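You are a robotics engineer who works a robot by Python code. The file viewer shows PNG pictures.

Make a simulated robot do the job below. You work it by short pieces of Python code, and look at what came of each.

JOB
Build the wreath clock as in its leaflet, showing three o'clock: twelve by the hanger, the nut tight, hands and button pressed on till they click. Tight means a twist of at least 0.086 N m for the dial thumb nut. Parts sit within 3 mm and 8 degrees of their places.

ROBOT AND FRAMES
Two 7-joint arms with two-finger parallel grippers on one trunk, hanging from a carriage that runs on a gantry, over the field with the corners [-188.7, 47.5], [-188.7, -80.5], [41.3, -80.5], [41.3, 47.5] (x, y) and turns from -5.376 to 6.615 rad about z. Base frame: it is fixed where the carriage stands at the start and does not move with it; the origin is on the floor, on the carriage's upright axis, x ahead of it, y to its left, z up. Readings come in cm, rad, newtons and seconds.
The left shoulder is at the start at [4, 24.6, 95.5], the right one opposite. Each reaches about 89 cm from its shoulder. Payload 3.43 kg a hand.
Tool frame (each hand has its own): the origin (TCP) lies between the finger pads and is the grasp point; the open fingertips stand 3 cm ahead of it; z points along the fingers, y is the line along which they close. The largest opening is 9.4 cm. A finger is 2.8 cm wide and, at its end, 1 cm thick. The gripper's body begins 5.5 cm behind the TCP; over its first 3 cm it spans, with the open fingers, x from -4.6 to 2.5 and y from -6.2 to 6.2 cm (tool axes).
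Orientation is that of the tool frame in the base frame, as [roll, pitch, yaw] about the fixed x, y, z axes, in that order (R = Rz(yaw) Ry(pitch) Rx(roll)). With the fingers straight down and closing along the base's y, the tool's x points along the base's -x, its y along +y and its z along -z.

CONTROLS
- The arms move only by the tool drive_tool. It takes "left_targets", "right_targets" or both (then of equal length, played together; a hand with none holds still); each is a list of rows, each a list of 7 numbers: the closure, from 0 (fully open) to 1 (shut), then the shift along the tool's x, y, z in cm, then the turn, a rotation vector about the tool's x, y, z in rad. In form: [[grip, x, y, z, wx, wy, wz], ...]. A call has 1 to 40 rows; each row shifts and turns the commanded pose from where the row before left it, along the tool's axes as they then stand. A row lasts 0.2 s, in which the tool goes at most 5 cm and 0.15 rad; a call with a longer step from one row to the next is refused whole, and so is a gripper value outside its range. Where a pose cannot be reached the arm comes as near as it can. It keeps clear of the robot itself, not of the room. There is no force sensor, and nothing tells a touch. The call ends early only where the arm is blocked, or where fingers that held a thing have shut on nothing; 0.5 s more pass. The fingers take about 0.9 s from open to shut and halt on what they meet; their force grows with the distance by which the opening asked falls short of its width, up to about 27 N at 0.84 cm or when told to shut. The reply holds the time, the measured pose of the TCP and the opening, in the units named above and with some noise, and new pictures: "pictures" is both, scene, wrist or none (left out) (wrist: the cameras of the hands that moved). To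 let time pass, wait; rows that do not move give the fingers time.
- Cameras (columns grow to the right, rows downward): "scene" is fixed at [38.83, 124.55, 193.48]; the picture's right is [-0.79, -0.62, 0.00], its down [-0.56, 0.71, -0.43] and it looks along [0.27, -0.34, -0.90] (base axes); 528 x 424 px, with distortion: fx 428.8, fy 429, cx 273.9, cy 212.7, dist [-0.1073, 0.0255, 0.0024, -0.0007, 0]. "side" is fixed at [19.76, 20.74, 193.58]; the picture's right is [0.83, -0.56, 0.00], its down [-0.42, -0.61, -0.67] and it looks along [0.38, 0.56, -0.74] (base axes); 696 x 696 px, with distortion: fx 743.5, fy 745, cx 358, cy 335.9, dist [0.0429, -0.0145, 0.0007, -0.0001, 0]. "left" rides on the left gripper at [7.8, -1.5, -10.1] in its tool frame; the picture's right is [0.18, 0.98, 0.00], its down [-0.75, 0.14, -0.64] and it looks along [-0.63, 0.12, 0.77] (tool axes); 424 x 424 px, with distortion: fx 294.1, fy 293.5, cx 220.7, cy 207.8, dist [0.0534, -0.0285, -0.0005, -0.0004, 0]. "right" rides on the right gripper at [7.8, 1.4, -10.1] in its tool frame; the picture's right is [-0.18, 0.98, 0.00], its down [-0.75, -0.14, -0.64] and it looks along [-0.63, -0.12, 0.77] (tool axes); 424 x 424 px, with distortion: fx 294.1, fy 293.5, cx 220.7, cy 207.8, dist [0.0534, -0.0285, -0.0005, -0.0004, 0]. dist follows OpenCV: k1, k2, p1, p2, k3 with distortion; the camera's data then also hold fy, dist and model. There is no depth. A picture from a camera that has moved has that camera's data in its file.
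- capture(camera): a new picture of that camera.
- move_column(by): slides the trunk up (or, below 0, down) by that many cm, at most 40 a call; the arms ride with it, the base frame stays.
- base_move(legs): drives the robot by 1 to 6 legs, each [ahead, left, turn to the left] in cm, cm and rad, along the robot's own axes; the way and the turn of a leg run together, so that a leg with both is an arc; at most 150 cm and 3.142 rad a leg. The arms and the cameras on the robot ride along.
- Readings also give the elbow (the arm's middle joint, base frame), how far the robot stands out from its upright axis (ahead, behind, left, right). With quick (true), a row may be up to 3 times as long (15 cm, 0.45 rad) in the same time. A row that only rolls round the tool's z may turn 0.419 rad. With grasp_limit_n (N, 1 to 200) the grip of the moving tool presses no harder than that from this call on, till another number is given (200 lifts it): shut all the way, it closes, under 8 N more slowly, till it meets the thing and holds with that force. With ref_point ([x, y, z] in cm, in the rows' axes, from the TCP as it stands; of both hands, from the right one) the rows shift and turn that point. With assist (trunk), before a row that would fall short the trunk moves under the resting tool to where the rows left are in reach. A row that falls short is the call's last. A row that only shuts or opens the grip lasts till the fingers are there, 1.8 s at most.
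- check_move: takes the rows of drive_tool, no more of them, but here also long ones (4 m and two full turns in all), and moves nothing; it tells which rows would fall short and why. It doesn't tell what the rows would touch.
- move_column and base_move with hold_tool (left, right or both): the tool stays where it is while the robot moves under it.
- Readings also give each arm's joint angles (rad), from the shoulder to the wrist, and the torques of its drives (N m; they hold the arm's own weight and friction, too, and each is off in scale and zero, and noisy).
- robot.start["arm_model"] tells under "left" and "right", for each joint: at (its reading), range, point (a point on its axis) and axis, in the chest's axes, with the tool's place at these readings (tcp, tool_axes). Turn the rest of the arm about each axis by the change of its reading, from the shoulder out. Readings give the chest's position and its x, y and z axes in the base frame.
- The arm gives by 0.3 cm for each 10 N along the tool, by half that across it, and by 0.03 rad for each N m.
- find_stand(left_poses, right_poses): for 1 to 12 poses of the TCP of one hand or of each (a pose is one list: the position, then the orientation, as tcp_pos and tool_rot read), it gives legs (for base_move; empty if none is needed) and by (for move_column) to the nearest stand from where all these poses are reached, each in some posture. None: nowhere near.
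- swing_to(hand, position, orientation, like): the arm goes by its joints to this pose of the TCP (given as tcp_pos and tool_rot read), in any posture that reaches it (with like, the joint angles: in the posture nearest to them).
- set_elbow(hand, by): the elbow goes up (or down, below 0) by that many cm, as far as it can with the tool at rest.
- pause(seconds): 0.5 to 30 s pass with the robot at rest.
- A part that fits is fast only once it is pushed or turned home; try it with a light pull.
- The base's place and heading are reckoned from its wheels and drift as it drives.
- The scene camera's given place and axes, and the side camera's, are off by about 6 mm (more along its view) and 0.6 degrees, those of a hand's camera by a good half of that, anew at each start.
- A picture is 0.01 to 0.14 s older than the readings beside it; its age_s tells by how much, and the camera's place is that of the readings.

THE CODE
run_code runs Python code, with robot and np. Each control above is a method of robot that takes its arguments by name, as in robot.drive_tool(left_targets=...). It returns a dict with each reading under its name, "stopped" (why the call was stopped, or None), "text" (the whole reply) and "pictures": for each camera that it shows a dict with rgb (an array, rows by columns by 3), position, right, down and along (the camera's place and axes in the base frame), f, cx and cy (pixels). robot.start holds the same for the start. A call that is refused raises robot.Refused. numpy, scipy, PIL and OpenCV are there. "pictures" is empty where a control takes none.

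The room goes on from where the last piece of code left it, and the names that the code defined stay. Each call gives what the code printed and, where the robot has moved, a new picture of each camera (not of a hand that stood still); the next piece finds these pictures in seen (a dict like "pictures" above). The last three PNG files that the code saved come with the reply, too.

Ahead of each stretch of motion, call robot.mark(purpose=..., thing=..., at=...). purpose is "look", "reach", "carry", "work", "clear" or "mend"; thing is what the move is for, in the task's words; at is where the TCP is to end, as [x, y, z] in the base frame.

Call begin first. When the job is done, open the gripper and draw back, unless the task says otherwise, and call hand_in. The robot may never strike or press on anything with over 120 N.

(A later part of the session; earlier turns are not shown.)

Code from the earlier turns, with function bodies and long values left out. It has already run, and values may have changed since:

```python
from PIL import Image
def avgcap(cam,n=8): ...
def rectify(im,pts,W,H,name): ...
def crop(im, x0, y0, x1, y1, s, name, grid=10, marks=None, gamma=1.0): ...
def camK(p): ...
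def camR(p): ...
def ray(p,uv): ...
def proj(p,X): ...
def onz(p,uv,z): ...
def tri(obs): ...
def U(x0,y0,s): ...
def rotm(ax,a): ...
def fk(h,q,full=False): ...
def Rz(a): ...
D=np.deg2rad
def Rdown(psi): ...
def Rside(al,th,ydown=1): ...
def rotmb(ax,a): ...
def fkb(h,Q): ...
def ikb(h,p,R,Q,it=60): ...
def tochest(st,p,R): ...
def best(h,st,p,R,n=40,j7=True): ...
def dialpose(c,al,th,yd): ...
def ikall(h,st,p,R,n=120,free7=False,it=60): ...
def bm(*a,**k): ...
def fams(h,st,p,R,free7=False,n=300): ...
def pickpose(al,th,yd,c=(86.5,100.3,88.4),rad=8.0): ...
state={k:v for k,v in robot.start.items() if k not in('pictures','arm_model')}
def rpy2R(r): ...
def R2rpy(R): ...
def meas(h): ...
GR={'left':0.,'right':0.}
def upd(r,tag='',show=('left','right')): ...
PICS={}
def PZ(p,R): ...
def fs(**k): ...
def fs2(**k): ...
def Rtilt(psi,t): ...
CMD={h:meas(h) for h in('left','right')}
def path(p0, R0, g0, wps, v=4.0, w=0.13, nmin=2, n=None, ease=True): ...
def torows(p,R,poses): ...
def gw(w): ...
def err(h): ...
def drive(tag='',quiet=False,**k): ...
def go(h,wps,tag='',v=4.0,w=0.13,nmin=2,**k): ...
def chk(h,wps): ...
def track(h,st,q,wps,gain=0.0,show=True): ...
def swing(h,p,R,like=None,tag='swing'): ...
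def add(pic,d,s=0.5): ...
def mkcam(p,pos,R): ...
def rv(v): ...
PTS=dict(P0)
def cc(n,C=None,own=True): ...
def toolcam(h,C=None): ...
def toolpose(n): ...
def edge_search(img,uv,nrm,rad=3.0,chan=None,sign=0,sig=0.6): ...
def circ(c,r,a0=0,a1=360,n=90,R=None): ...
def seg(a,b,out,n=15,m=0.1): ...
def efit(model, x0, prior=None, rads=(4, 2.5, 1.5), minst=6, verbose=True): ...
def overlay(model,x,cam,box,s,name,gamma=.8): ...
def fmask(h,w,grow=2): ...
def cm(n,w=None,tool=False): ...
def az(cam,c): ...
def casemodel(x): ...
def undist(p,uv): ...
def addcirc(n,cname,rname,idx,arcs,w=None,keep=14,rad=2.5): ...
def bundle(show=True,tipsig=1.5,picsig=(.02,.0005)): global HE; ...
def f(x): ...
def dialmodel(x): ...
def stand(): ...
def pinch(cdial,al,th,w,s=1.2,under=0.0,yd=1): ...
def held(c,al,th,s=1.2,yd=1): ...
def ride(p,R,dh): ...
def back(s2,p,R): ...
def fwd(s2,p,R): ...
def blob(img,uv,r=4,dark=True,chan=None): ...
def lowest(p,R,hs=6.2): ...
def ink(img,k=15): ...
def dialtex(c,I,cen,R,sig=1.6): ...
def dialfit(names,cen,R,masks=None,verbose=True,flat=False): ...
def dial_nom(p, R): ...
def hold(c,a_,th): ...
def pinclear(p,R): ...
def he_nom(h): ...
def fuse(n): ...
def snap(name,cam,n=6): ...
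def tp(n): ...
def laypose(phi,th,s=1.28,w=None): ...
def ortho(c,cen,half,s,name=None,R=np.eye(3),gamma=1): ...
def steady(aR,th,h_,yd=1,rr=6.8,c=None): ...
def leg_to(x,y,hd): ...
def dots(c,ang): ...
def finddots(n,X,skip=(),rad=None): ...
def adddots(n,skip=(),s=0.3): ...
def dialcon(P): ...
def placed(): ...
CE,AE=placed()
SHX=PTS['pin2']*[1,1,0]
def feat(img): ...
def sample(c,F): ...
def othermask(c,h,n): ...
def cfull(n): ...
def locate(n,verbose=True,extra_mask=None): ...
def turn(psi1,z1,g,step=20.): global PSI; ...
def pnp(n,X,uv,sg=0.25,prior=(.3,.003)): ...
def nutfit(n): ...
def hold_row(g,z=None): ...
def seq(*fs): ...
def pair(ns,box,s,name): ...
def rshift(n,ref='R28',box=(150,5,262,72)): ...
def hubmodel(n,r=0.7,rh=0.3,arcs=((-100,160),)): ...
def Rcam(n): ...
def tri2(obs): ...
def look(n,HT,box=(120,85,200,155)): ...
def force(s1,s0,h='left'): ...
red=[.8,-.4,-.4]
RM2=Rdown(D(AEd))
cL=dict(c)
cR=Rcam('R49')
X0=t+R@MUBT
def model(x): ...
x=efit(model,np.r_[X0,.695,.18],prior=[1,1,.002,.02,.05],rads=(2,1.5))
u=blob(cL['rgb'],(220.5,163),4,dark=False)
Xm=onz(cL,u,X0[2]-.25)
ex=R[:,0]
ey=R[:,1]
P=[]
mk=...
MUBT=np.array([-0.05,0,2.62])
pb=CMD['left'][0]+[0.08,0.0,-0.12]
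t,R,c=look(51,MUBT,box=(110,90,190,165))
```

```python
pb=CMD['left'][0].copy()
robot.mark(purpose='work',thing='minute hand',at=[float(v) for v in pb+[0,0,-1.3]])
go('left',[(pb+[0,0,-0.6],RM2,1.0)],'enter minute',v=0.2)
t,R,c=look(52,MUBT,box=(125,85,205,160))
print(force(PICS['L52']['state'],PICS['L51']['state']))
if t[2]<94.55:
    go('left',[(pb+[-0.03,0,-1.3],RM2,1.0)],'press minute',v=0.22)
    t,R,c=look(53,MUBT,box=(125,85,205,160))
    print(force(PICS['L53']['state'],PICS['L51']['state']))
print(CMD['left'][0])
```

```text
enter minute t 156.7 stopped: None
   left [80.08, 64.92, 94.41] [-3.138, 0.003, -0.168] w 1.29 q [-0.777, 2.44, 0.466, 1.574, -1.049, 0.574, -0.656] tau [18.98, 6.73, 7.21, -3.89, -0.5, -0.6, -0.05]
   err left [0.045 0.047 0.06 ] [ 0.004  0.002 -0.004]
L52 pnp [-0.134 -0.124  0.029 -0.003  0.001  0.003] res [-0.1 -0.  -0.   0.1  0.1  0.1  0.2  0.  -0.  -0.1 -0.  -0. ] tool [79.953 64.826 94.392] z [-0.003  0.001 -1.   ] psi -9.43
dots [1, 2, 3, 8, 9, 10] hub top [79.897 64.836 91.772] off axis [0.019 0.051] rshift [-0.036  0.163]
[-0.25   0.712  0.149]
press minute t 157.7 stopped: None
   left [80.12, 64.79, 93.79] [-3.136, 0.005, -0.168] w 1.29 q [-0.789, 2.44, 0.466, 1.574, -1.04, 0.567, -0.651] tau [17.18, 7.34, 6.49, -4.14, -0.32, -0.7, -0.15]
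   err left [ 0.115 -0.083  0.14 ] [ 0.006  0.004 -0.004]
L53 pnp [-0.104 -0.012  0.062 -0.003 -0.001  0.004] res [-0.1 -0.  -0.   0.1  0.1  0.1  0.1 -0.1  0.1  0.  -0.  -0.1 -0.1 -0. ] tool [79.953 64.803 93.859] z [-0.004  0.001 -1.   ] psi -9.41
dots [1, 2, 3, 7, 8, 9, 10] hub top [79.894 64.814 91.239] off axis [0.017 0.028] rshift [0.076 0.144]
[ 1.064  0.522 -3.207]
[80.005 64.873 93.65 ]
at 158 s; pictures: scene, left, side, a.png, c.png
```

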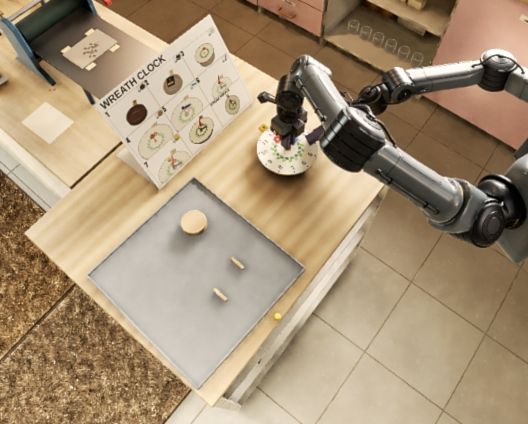

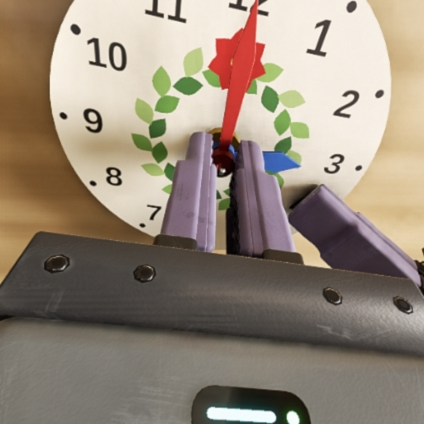

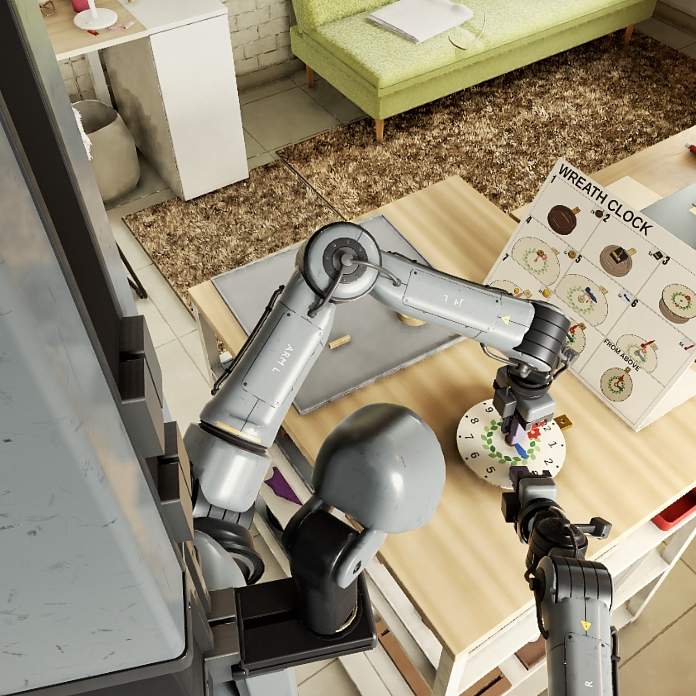

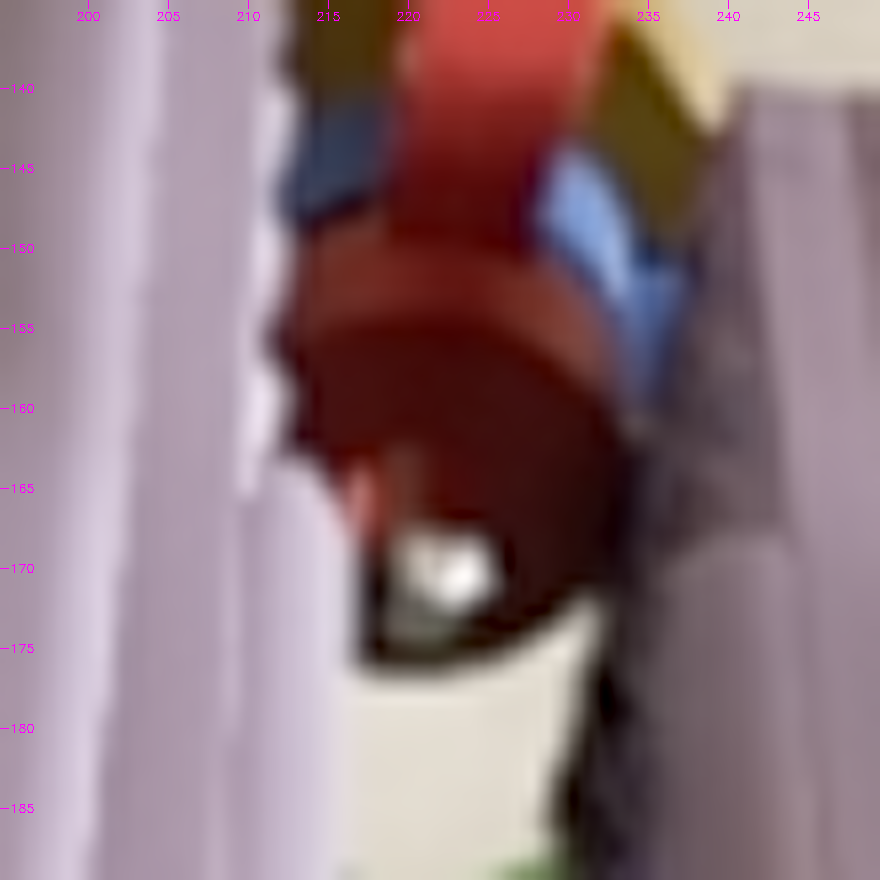

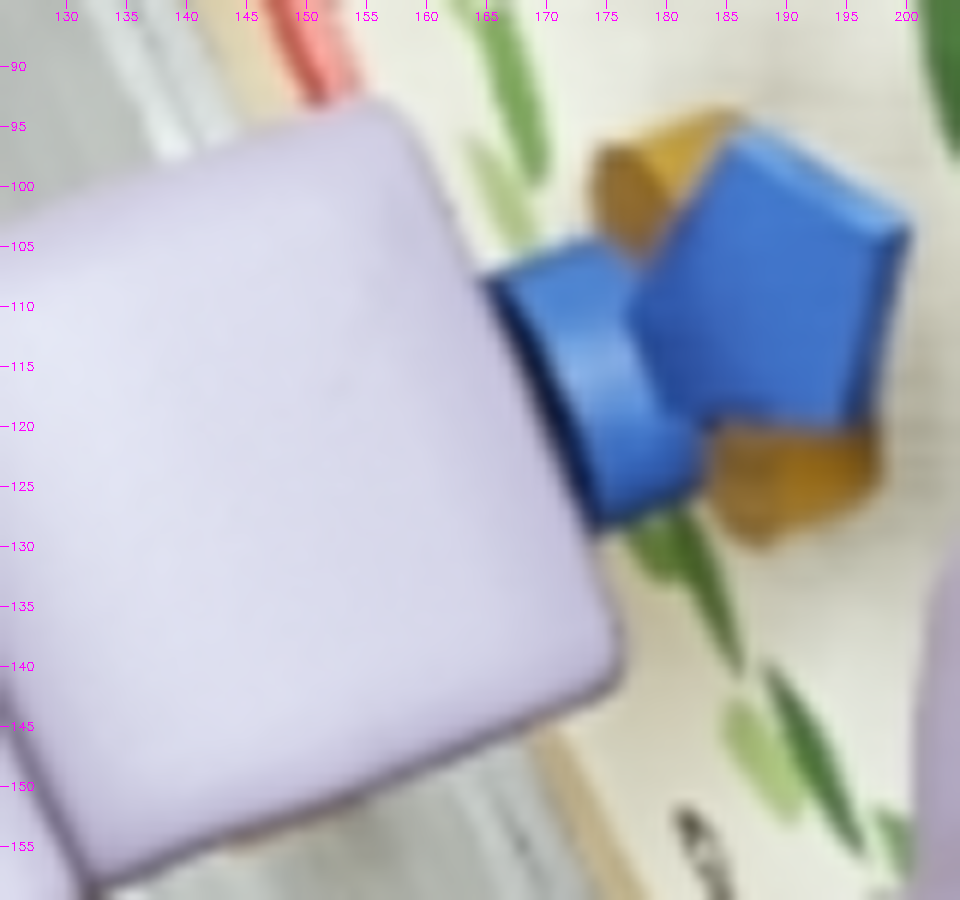

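```python
pd_=CMD['left'][0]+[-0.03,0,-0.42]
robot.mark(purpose='work',thing='minute hand',at=[float(v) for v in pd_])
go('left',[(pd_,RM2,1.0)],'press minute home',v=0.2)
t,R,c=look(54,MUBT,box=(125,85,205,160))
print(force(PICS['L54']['state'],PICS['L51']['state']),CMD['left'][0])
```

```text
press minute home t 158.5 stopped: None
   left [80.12, 64.8, 93.78] [-3.138, 0.003, -0.168] w 1.29 q [-0.789, 2.438, 0.466, 1.578, -1.038, 0.565, -0.649] tau [13.99, 6.27, 4.19, -2.92, -0.28, -1.17, -0.11]
   err left [ 0.145 -0.073  0.55 ] [ 0.004  0.002 -0.004]
L54 pnp [-0.113 -0.029  0.039 -0.002 -0.     0.004] res [-0.1  0.  -0.   0.   0.   0.   0.1  0.   0.1  0.  -0.1 -0.1 -0.1 -0. ] tool [79.949 64.785 93.823] z [-0.003  0.001 -1.   ] psi -9.37
dots [1, 2, 3, 7, 8, 9, 10] hub top [79.893 64.796 91.203] off axis [0.016 0.01 ] rshift [0.224 0.08 ]
[  2.534   1.416 -11.247] [79.975 64.873 93.23 ]
at 159 s; pictures: scene, side, a.png, c.png
```

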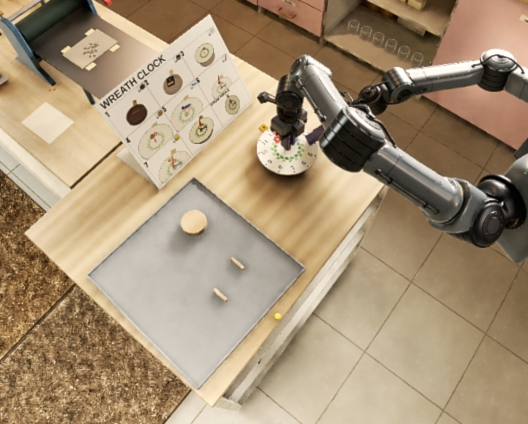

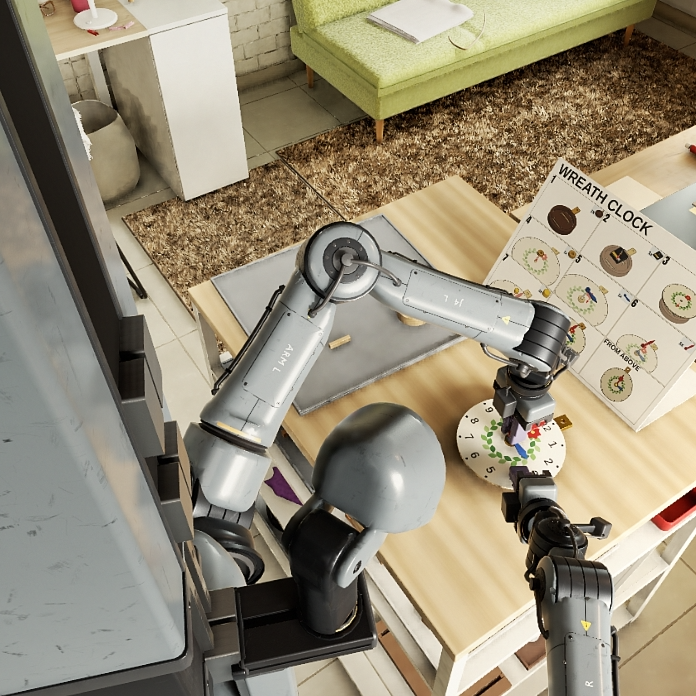

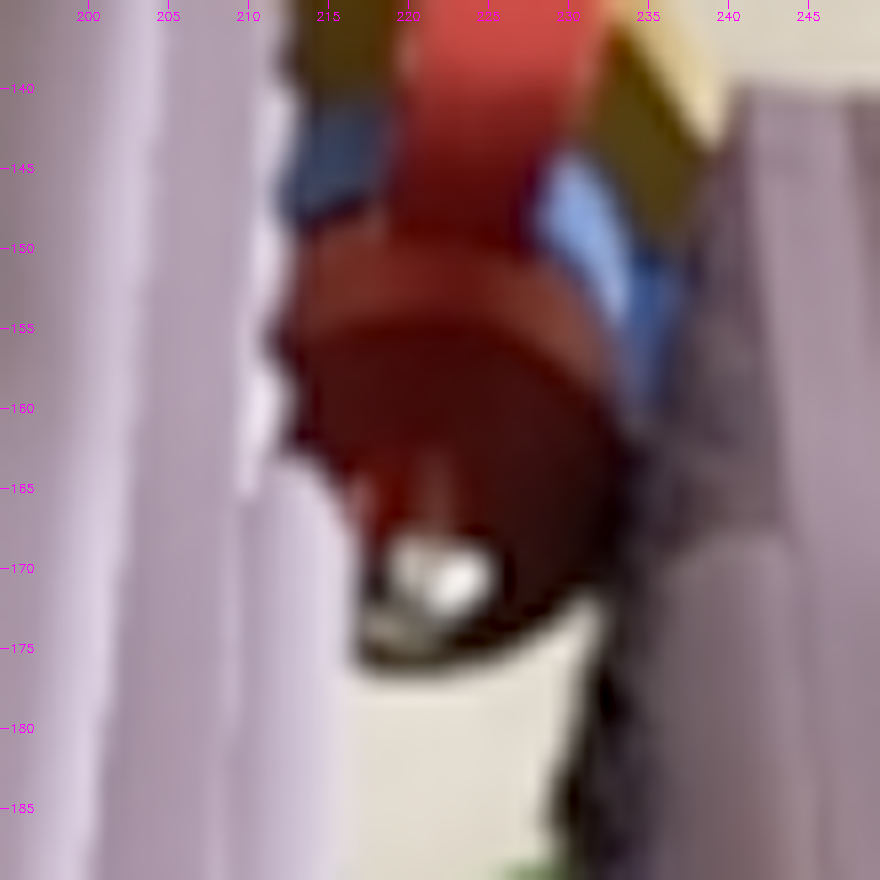

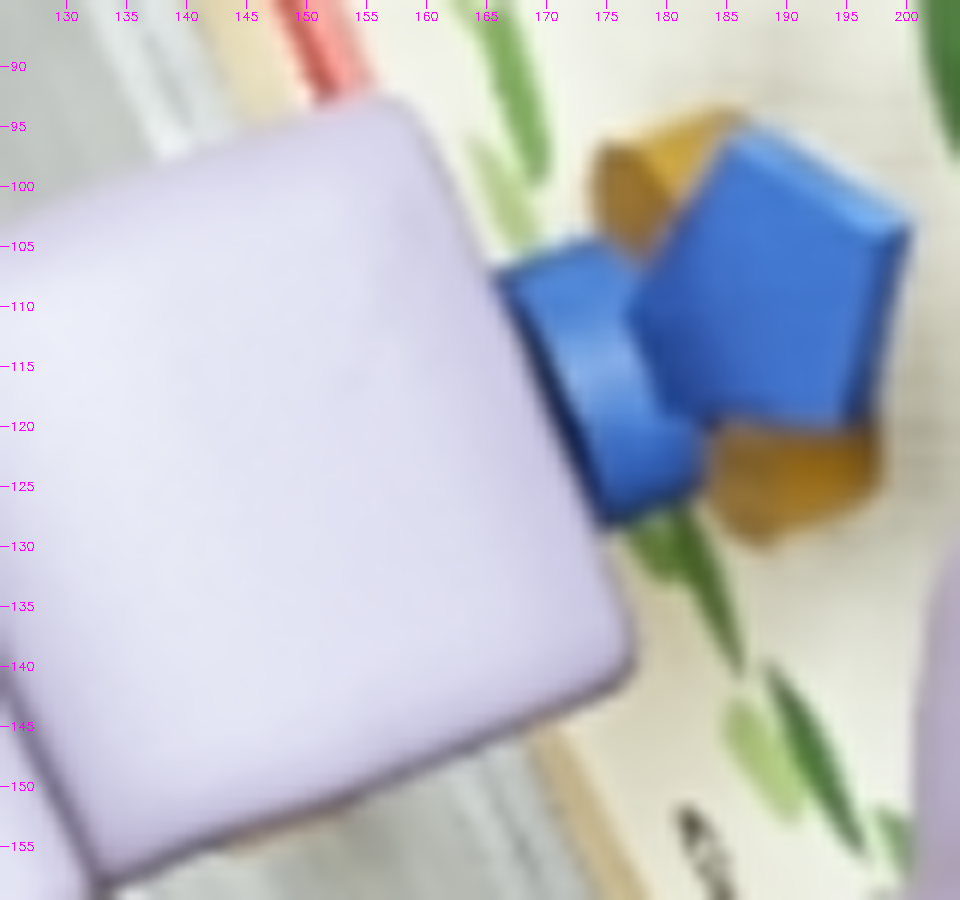

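```python
pe=np.array([80.0,64.86,94.03])
robot.mark(purpose='work',thing='minute hand',at=[float(v) for v in pe])
go('left',[(pe,RM2,1.0)],'pull minute',v=0.35)
t,R,c=look(55,MUBT,box=(125,85,205,160))
print(force(PICS['L55']['state'],PICS['L51']['state']))
```

```text
pull minute t 159.6 stopped: None
   left [80.08, 64.79, 93.84] [-3.138, 0.001, -0.168] w 1.29 q [-0.784, 2.436, 0.464, 1.58, -1.038, 0.565, -0.649] tau [20.78, 7.14, 7.32, -3.88, -1.03, -0.26, -0.12]
   err left [ 0.08 -0.07 -0.19] [ 0.004  0.    -0.004]
L55 pnp [-0.094 -0.008 -0.068 -0.004  0.004  0.003] res [-0.2 -0.  -0.   0.   0.1  0.1  0.1  0.1  0.1  0.  -0.  -0.2  0.  -0.1] tool [79.948 64.787 93.831] z [-0.004 -0.002 -1.   ] psi -9.48
dots [1, 2, 3, 7, 8, 9, 10] hub top [79.888 64.79  91.212] off axis [0.01  0.005] rshift [-0.554  0.391]
[-2.641  1.932  4.587]
at 160 s; pictures: scene, side, a.png, c.png
```

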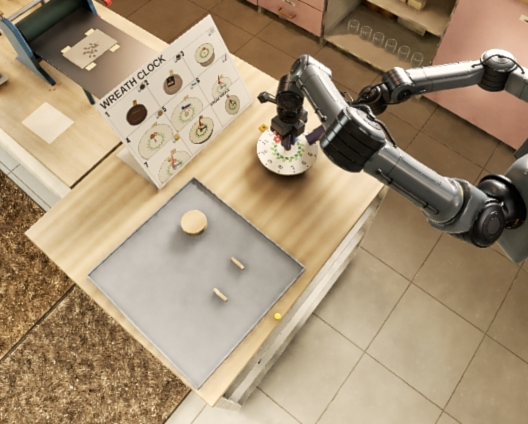

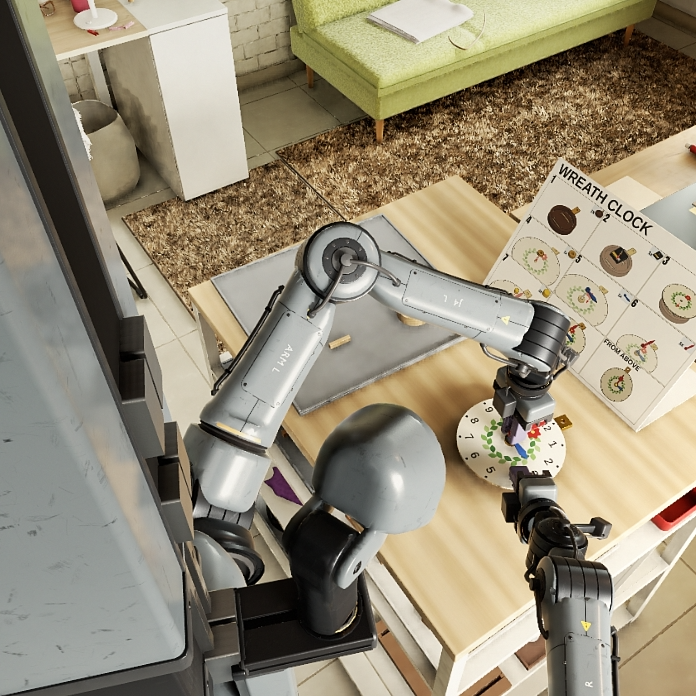

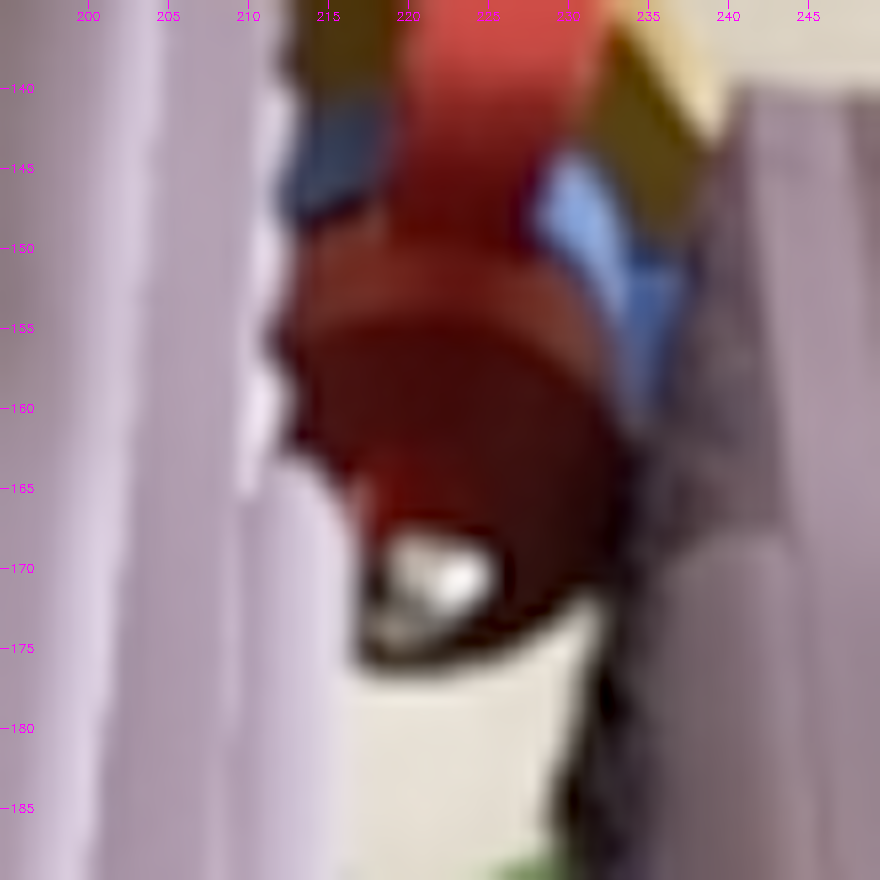

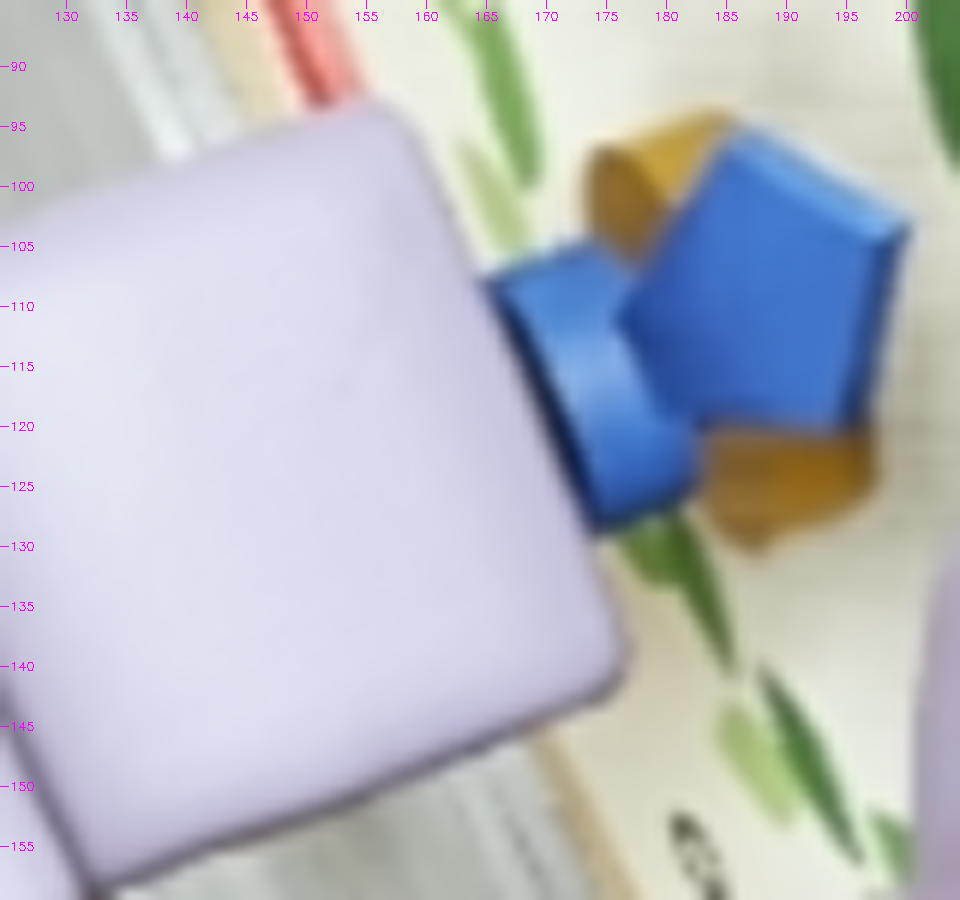

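```python
yel=[.4,.4,-.8]
def camn(n):
    c=cc(n);c['rgb']=PICS[n]['rgb'];c.pop('mask',None);return c
def btnsil(cam,b,r,h,fr,n=72):
    # silhouette of a cylinder (bottom centre b) with a fillet fr at its top
    o=np.array(cam['position']);a0=np.degrees(np.arctan2(*(o-b)[[1,0]]))
    P1,T1,O1=circ(b,r,a0-80,a0+80,n//2)
    a=D(np.linspace(a0+100,a0+260,n//2));u=np.c_[np.cos(a),np.sin(a),0*a];C=b+(r-fr)*u+[0,0,h-fr];v=o-C;v/=np.linalg.norm(v,axis=1)[:,None]
    ph=np.arctan2(-(v*u).sum(1),v[:,2]);N=u*np.cos(ph)[:,None]+np.outer(np.sin(ph),[0,0,1])
    return (P1,T1,O1),(C+fr*N,np.c_[-np.sin(a),np.cos(a),0*a],N)
cs=[camn(n) for n in('L47','L48','L20','L1')]
def model(x):
    out=[]
    for c_ in cs:
        A_,B_=btnsil(c_,x[:3],x[3],x[4],x[5]);out+=[(c_,A_,{'chan':yel,'minst':2}),(c_,B_,{'chan':yel,'minst':2})]
    return out
xb=efit(model,[52.41,105.23,86.0,.85,.9,.2],prior=[1,1,.3,.2,.3,.05],rads=(3,2,1.5))
ims=[]
for c_ in cs:
    u=proj(c_,xb[:3]+[0,0,.4])[0].astype(int);x0=max(0,u[0]-25);y0=max(0,u[1]-25)
    A_,B_=btnsil(c_,xb[:3],*xb[3:]);crop(c_['rgb'],x0,y0,x0+50,y0+50,9,'t.png',grid=0,marks=proj(c_,np.r_[A_[0],B_[0]]));ims.append(np.array(Image.open('t.png')))
Image.fromarray(np.concatenate([np.concatenate(ims[:2],1),np.concatenate(ims[2:],1)],0)).save('a.png')
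c_=cs[0];e=[onz(c_,u,85.97) for u in[(0,140.5),(8,146.5),(37,171),(48,180),(100,226)]];print(np.round(e,2))
print([onz(c_,u,86.6).round(2) for u in[(0,80),(130,222)]])
```

```text
fit [ 52.366 105.241  86.141   0.815   0.959   0.458] sd [0.01  0.007 0.025 0.012 0.072 0.134] [(23, -0.16, 0.74), (34, 0.1, 0.1), (32, 0.01, 0.44), (20, -0.62, 0.73), (36, 0.1, 0.14), (13, -0.54, 0.9), (34, -0.18, 0.75), (36, -0.72, 0.72)]
[[ 51.51 106.5   85.97]
 [ 51.56 106.05  85.97]
 [ 51.59 104.16  85.97]
 [ 51.62 103.39  85.97]
 [ 51.55  98.92  85.97]]
[array([ 54.93, 108.52,  86.6 ]), array([54.16, 98.58, 86.6 ])]
at 160 s; pictures: t.png, a.png
```

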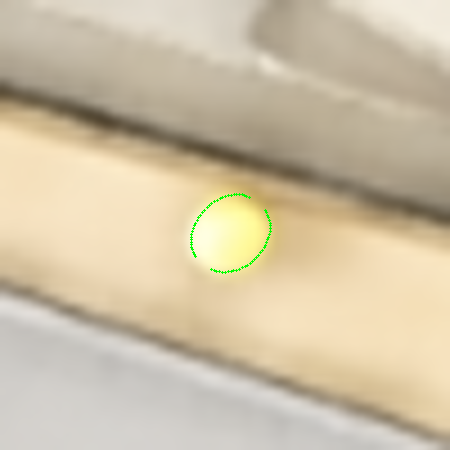

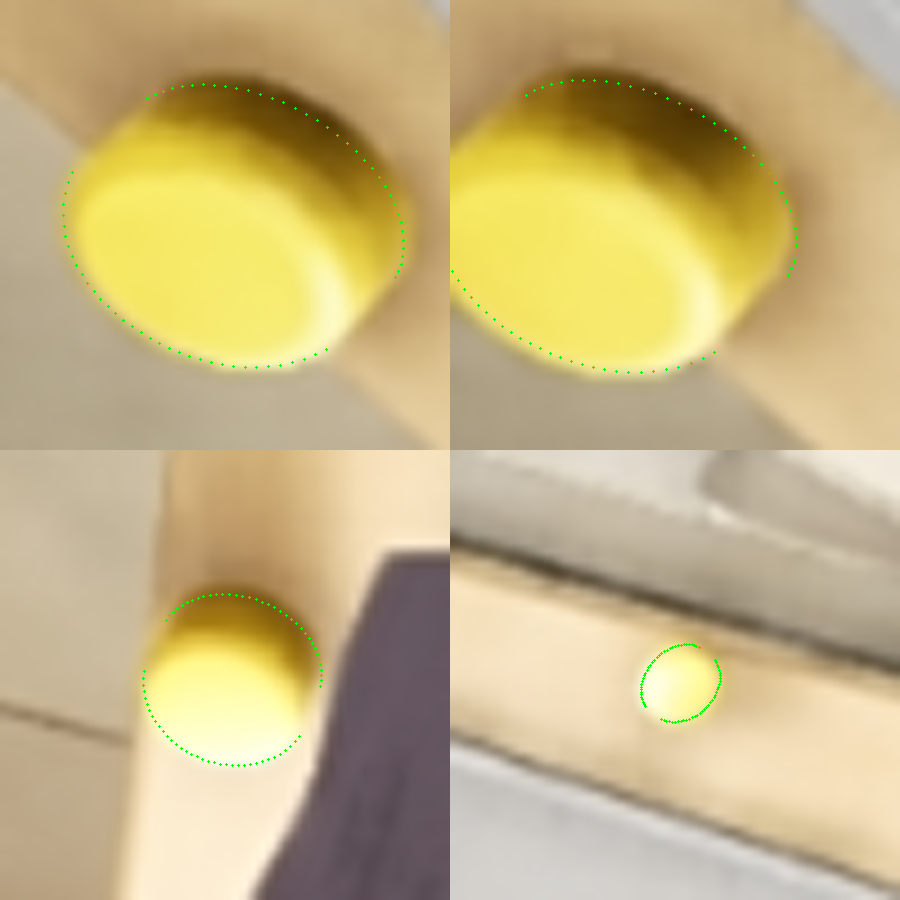

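```python
pn=np.array([80.02,64.84,93.8])
robot.mark(purpose='clear',thing='minute hand',at=[float(v) for v in pn+[0,0,2.5]])
g=gw(3.0)
drive('release minute',left=[(pn,RM2,1.0),(pn,RM2,g)])
BT=np.array([52.38,105.2,86.95]);Rb=Rdown(0.0);pm=BT+[0,0,3.5]
robot.mark(purpose='reach',thing='button',at=[float(v) for v in BT+[0,0,2.25]])
wps=[(pn+[0,0,2.3],RM2,g),(pn+[-1.6,2.5,3.6],RM2,g),(pm+[1.2,-1.7,3.2],Rb,g),(pm,Rb,g)]
ps=path(*CMD['left'],GR['left'],wps,v=3.4,w=0.13)
txt=robot.check_move(left_targets=torows(*CMD['left'],ps))['text'];print(len(ps),txt)
for q in ps[:4]+ps[-4:]: print(q[0].round(2),np.degrees(np.arctan2(q[1][1,0],q[1][0,0])).round(1))
if 'every row' in txt and state['left_width']>2.5:
    drive('to button',left=ps)
    snap('L56','left',6);snap('R56','right',6)
    crop(PICS['L56']['rgb'],180,115,265,200,10,'b.png',grid=5)
    crop(PICS['R56']['rgb'],130,80,210,150,12,'c.png',grid=5)
    print(rshift('R56'))
```

```text
release minute t 160.3 stopped: None
   left [80.02, 64.9, 93.72] [-3.14, 0.003, -0.168] w 2.98 q [-0.785, 2.438, 0.464, 1.578, -1.038, 0.565, -0.649] tau [18.47, 7.33, 8.22, -3.74, -0.28, -0.36, -0.14]
   err left [ 0.    0.06 -0.08] [ 0.002  0.003 -0.004]
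17 every row is in reach
[80.02 64.84 94.86] -9.4
[79.64 65.44 96.81] -9.4
[77.59 68.6  97.4 ] -9.0
[75.61 71.58 97.36] -8.3
[ 54.92 101.6   94.28] -0.7
[ 53.49 103.64  93.58] 0.0
[ 52.64 104.83  91.33] 0.0
[ 52.38 105.2   90.45] 0.0
to button t 164.2 stopped: None
   left [52.42, 105.45, 90.55] [3.139, 0.003, -0.005] w 2.98 q [0.623, 2.342, -1.269, 1.908, -0.932, 0.422, -1.379] tau [0.45, 15.8, 7.87, -2.91, -0.23, -0.38, -0.09]
   err left [0.04 0.25 0.1 ] [-0.003  0.003 -0.005]
[-0.684  0.423]
at 164 s; pictures: scene, left, side, b.png, c.png
```

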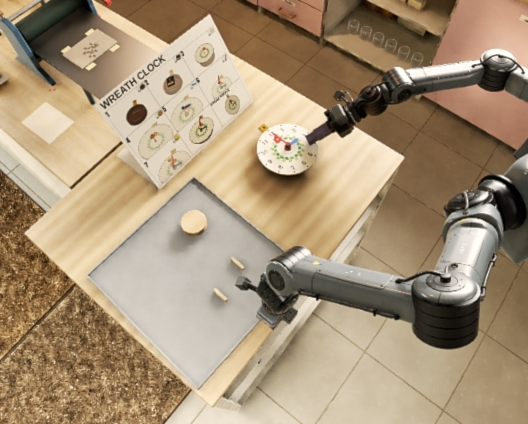

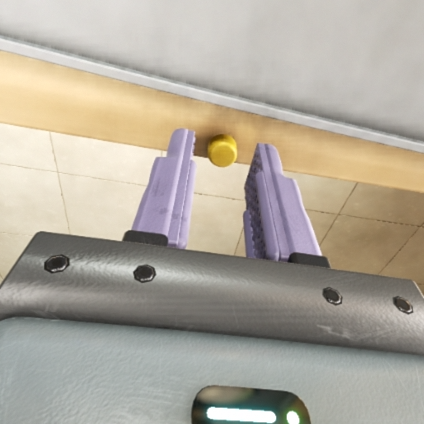

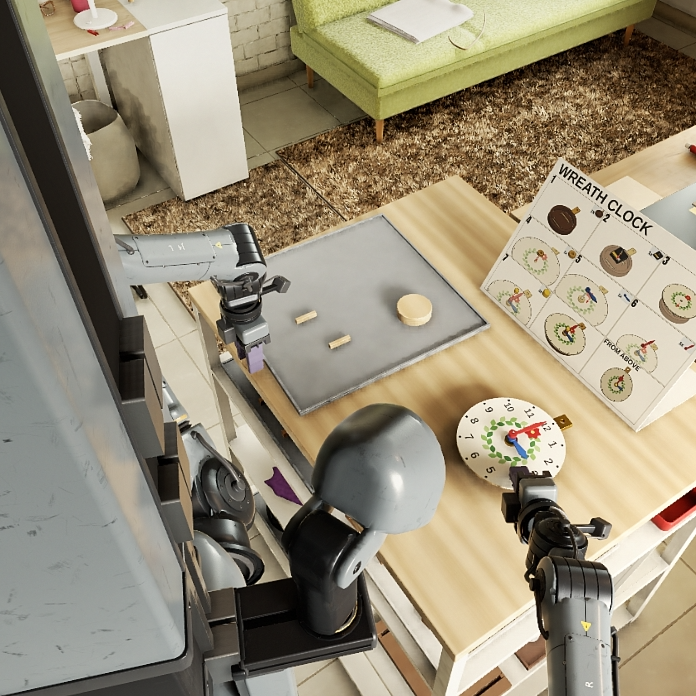

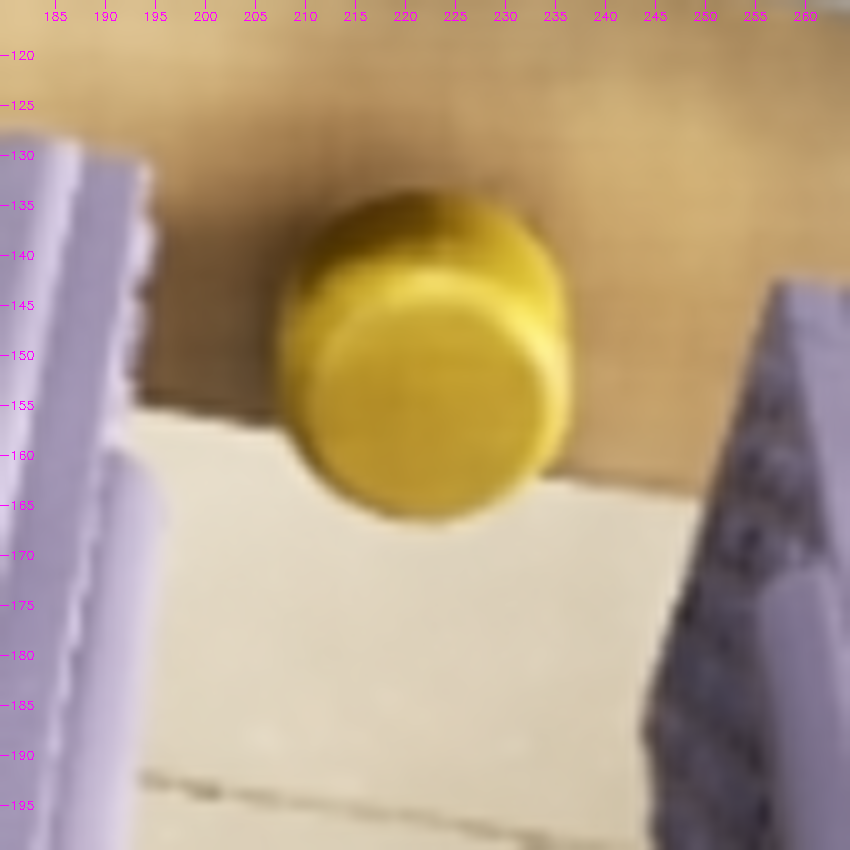

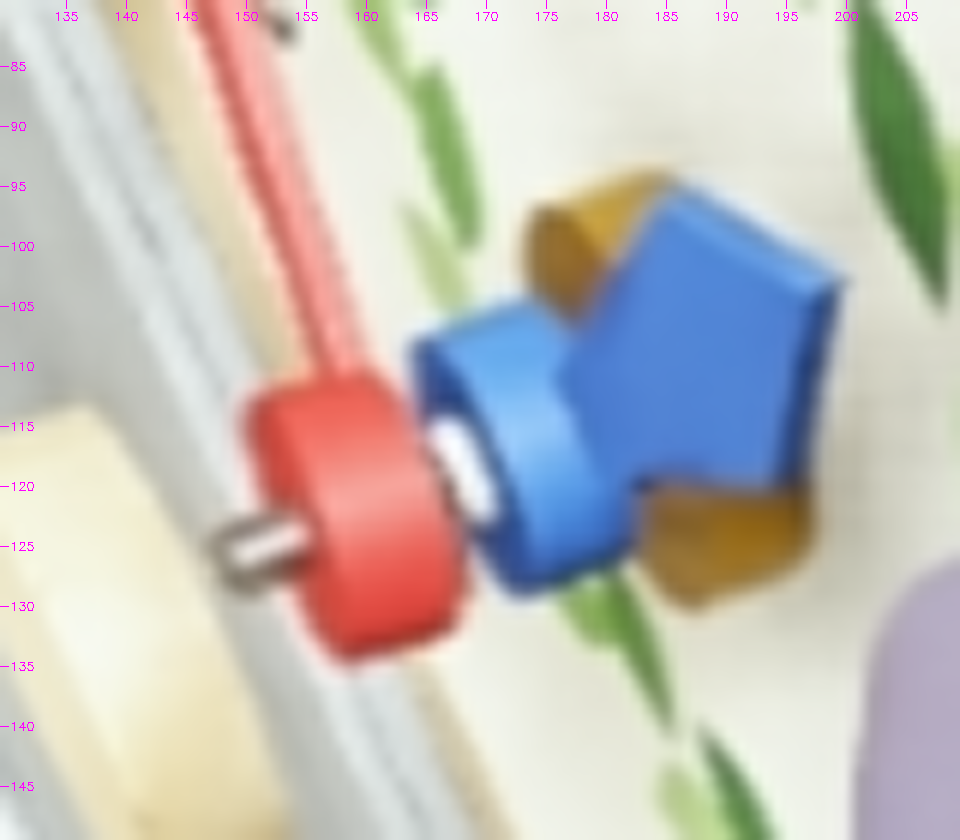

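```python
cR=Rcam('R56')
mk=[tuple(u)+((0,255,0),) for z,r_ in((91.21,.695),(90.70,.695),(90.455,.69),(89.855,.69),(91.81,.17)) for u in proj(cR,circ(SHX+[0,0,z],r_,n=40)[0])]
crop(PICS['R56']['rgb'],140,95,190,145,18,'c.png',grid=5,marks=mk)
add('L56',{'button':(222.2,155.3)},0.4);add('L47',{'button':(21.3,160.8)},0.8)
bundle(show=['button'])
cs=[camn(n) for n in('L47','L56','L20','L48')]
def model(x):
    out=[]
    for c_ in cs[:3]:
        A_,B_=btnsil(c_,x[:3],x[3],x[4],x[5]);out+=[(c_,A_,{'chan':[0,0,1],'minst':2,'rad':2}),(c_,B_,{'chan':[0,0,1],'minst':2,'rad':2})]
    return out
xb=efit(model,np.r_[PTS['button']-[0,0,.95],.8,.95,.2],prior=[1,1,.3,.2,.3,.03],rads=(3,2,1.5))
ims=[]
for c_ in cs:
    u=proj(c_,xb[:3]+[0,0,.4])[0].astype(int);x0=max(0,u[0]-25);y0=max(0,u[1]-25)
    A_,B_=btnsil(c_,xb[:3],*xb[3:]);crop(c_['rgb'],x0,y0,x0+50,y0+50,9,'a.png',grid=0,marks=proj(c_,np.r_[A_[0],B_[0]]));ims.append(np.array(Image.open('a.png')))
Image.fromarray(np.concatenate([np.concatenate(ims[:2],1),np.concatenate(ims[2:],1)],0)).save('a.png')
t,R=tp('L56');vb=R.T@(xb[:3]-t);print(t,'bottom in tool',vb,'top',R.T@(PTS['button']-t))
```

```text
cost 276.03077852346377 1755
scene [-0.796 -0.04  -0.046  0.008  0.012 -0.002] +- [0.369 0.416 0.162 0.003 0.003 0.002]
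side [ 0.005  0.198  0.034 -0.006 -0.005 -0.005] +- [0.264 0.272 0.152 0.002 0.002 0.001]
left [-0.036  0.108 -0.248 -0.001  0.004 -0.006] +- [0.019 0.024 0.036 0.001 0.001 0.001]
right [-0.33   0.346  1.032 -0.006 -0.001 -0.004] +- [0.039 0.041 0.055 0.002 0.002 0.002]
e0 [ 0.132 -0.054 -0.001] +- [0.284 0.383 0.011]
e1 [-0.042  0.051 -0.001] +- [0.153 0.18  0.002]
{'L0': 0.0, 'L1': 0.4, 'L10': 0.8, 'L11': 1.4, 'L12': 0.7, 'L13': 0.9, 'L16': 0.8, 'L18': 1.7, 'L2': 1.4, 'L20': 0.7, 'L21': 0.5, 'L24': 0.4, 'L3': 0.4, 'L39': 1.5, 'L4': 0.8, 'L47': 0.8, 'L56': 0.4, 'L6': 0.3, 'L6b': 0.5, 'L9': 0.9, 'R23': 0.8, 'R24': 0.7}
left tips [[0.3, 0.1], [0.3, 0.9], [-0.1, 0.5], [-0.5, 1.4], [0.0, -0.4], [-0.6, -0.3], [0.4, -0.4], [-0.7, -0.8], [-0.6, -1.2], [0.2, 0.1], [-0.0, -0.4], [0.0, -1.6]]
right tips [[-0.3, -0.7], [0.7, 0.7], [-0.2, -0.4], [-0.2, 1.1]]
button [ 52.396 105.228  86.955] [0.06 0.05 0.08] {'D0': [-0.1, -0.0], 'L1': [0.2, 0.2], 'L20': [-0.7, 0.6], 'L47': [0.3, -0.4], 'L56': [-0.0, -0.0], 'S0': [-0.1, 0.2]}
fit [ 52.37  105.267  85.896   0.73    1.416   0.557] sd [0.012 0.005 0.018 0.009 0.071 0.121] [(36, 0.05, 0.13), (30, 0.21, 0.27), (36, -0.09, 0.3), (36, 0.02, 0.18), (36, 0.04, 0.17), (25, -0.5, 0.54)]
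[ 52.418 105.326  90.552] bottom in tool [-0.032  0.048  4.656] top [-0.009  0.09   3.598]
at 164 s; pictures: c.png, a.png
```

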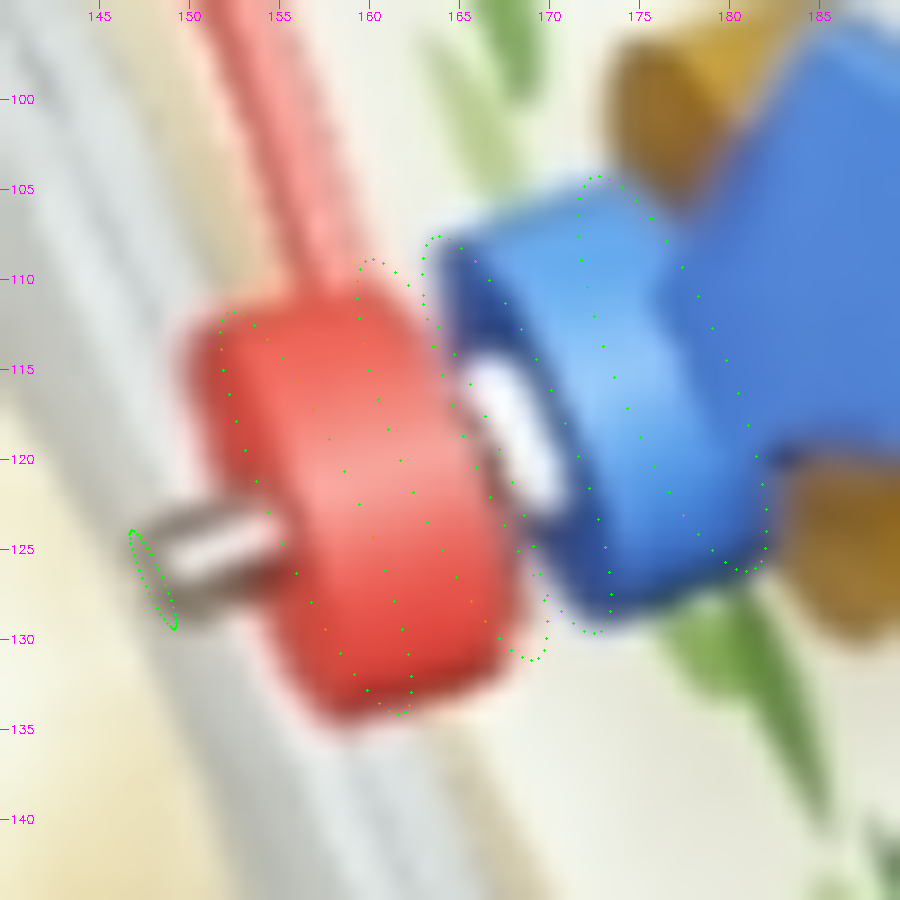

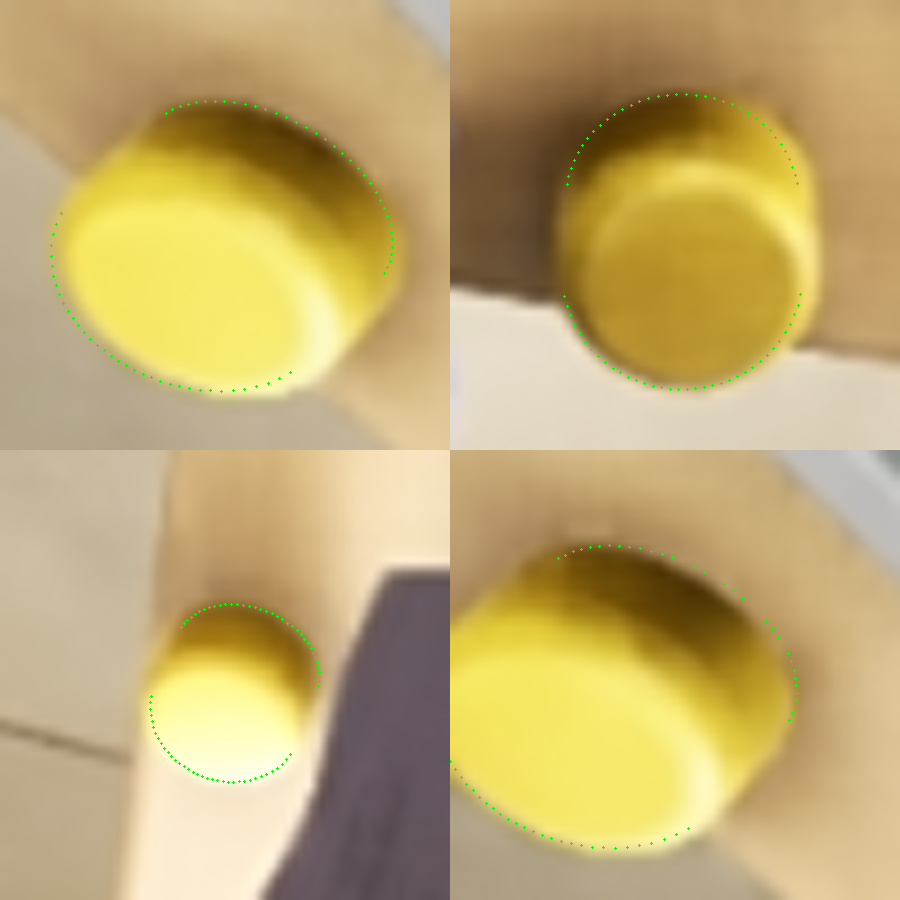

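```python
ex=np.array([np.cos(AE),np.sin(AE),0]);ey=np.array([np.sin(AE),-np.cos(AE),0])
ims=[]
for n in('R53','R54','R55','R56'):
    cR=Rcam(n);P=[]
    for s_ in np.arange(0.8,7.3,.4):
        w_=np.interp(s_,[0.7,5.04,7.2],[.23,.53,0])
        P+= [SHX+ex*s_+ey*w_+[0,0,90.68],SHX+ex*s_-ey*w_+[0,0,90.84]]
    crop(PICS[n]['rgb'],110,0,180,140,6,'a.png',grid=10,marks=[tuple(u)+((0,0,255),) for u in proj(cR,P)]);ims.append(np.array(Image.open('a.png')))
Image.fromarray(np.concatenate(ims,1)).save('a.png')
for n in('R53','R54','R55','R56'):
    im=PICS[n]['rgb'];rd=im[...,0]-(im[...,1]+im[...,2])/2;out=[]
    for v in(20,30,40,50,60,70,80,90):
        uc=int(124+(v-20)*.39);w=np.maximum(0,rd[v,uc-10:uc+11]-40);out.append((w*np.arange(uc-10,uc+11)).sum()/max(w.sum(),1e-6)-rshift(n)[0])
    print(n,np.round(out,2))
```

```text
R53 [121.28 125.15 129.02 133.32 137.43 141.55 146.09 150.65]
R54 [122.06 125.76 129.91 134.1  138.17 142.69 146.92 151.61]
R55 [121.85 125.59 129.61 133.94 138.06 142.25 146.85 151.53]
R56 [127.53 131.1  134.3  137.63 140.75 144.52 148.29 151.3 ]
at 164 s; pictures: a.png
```

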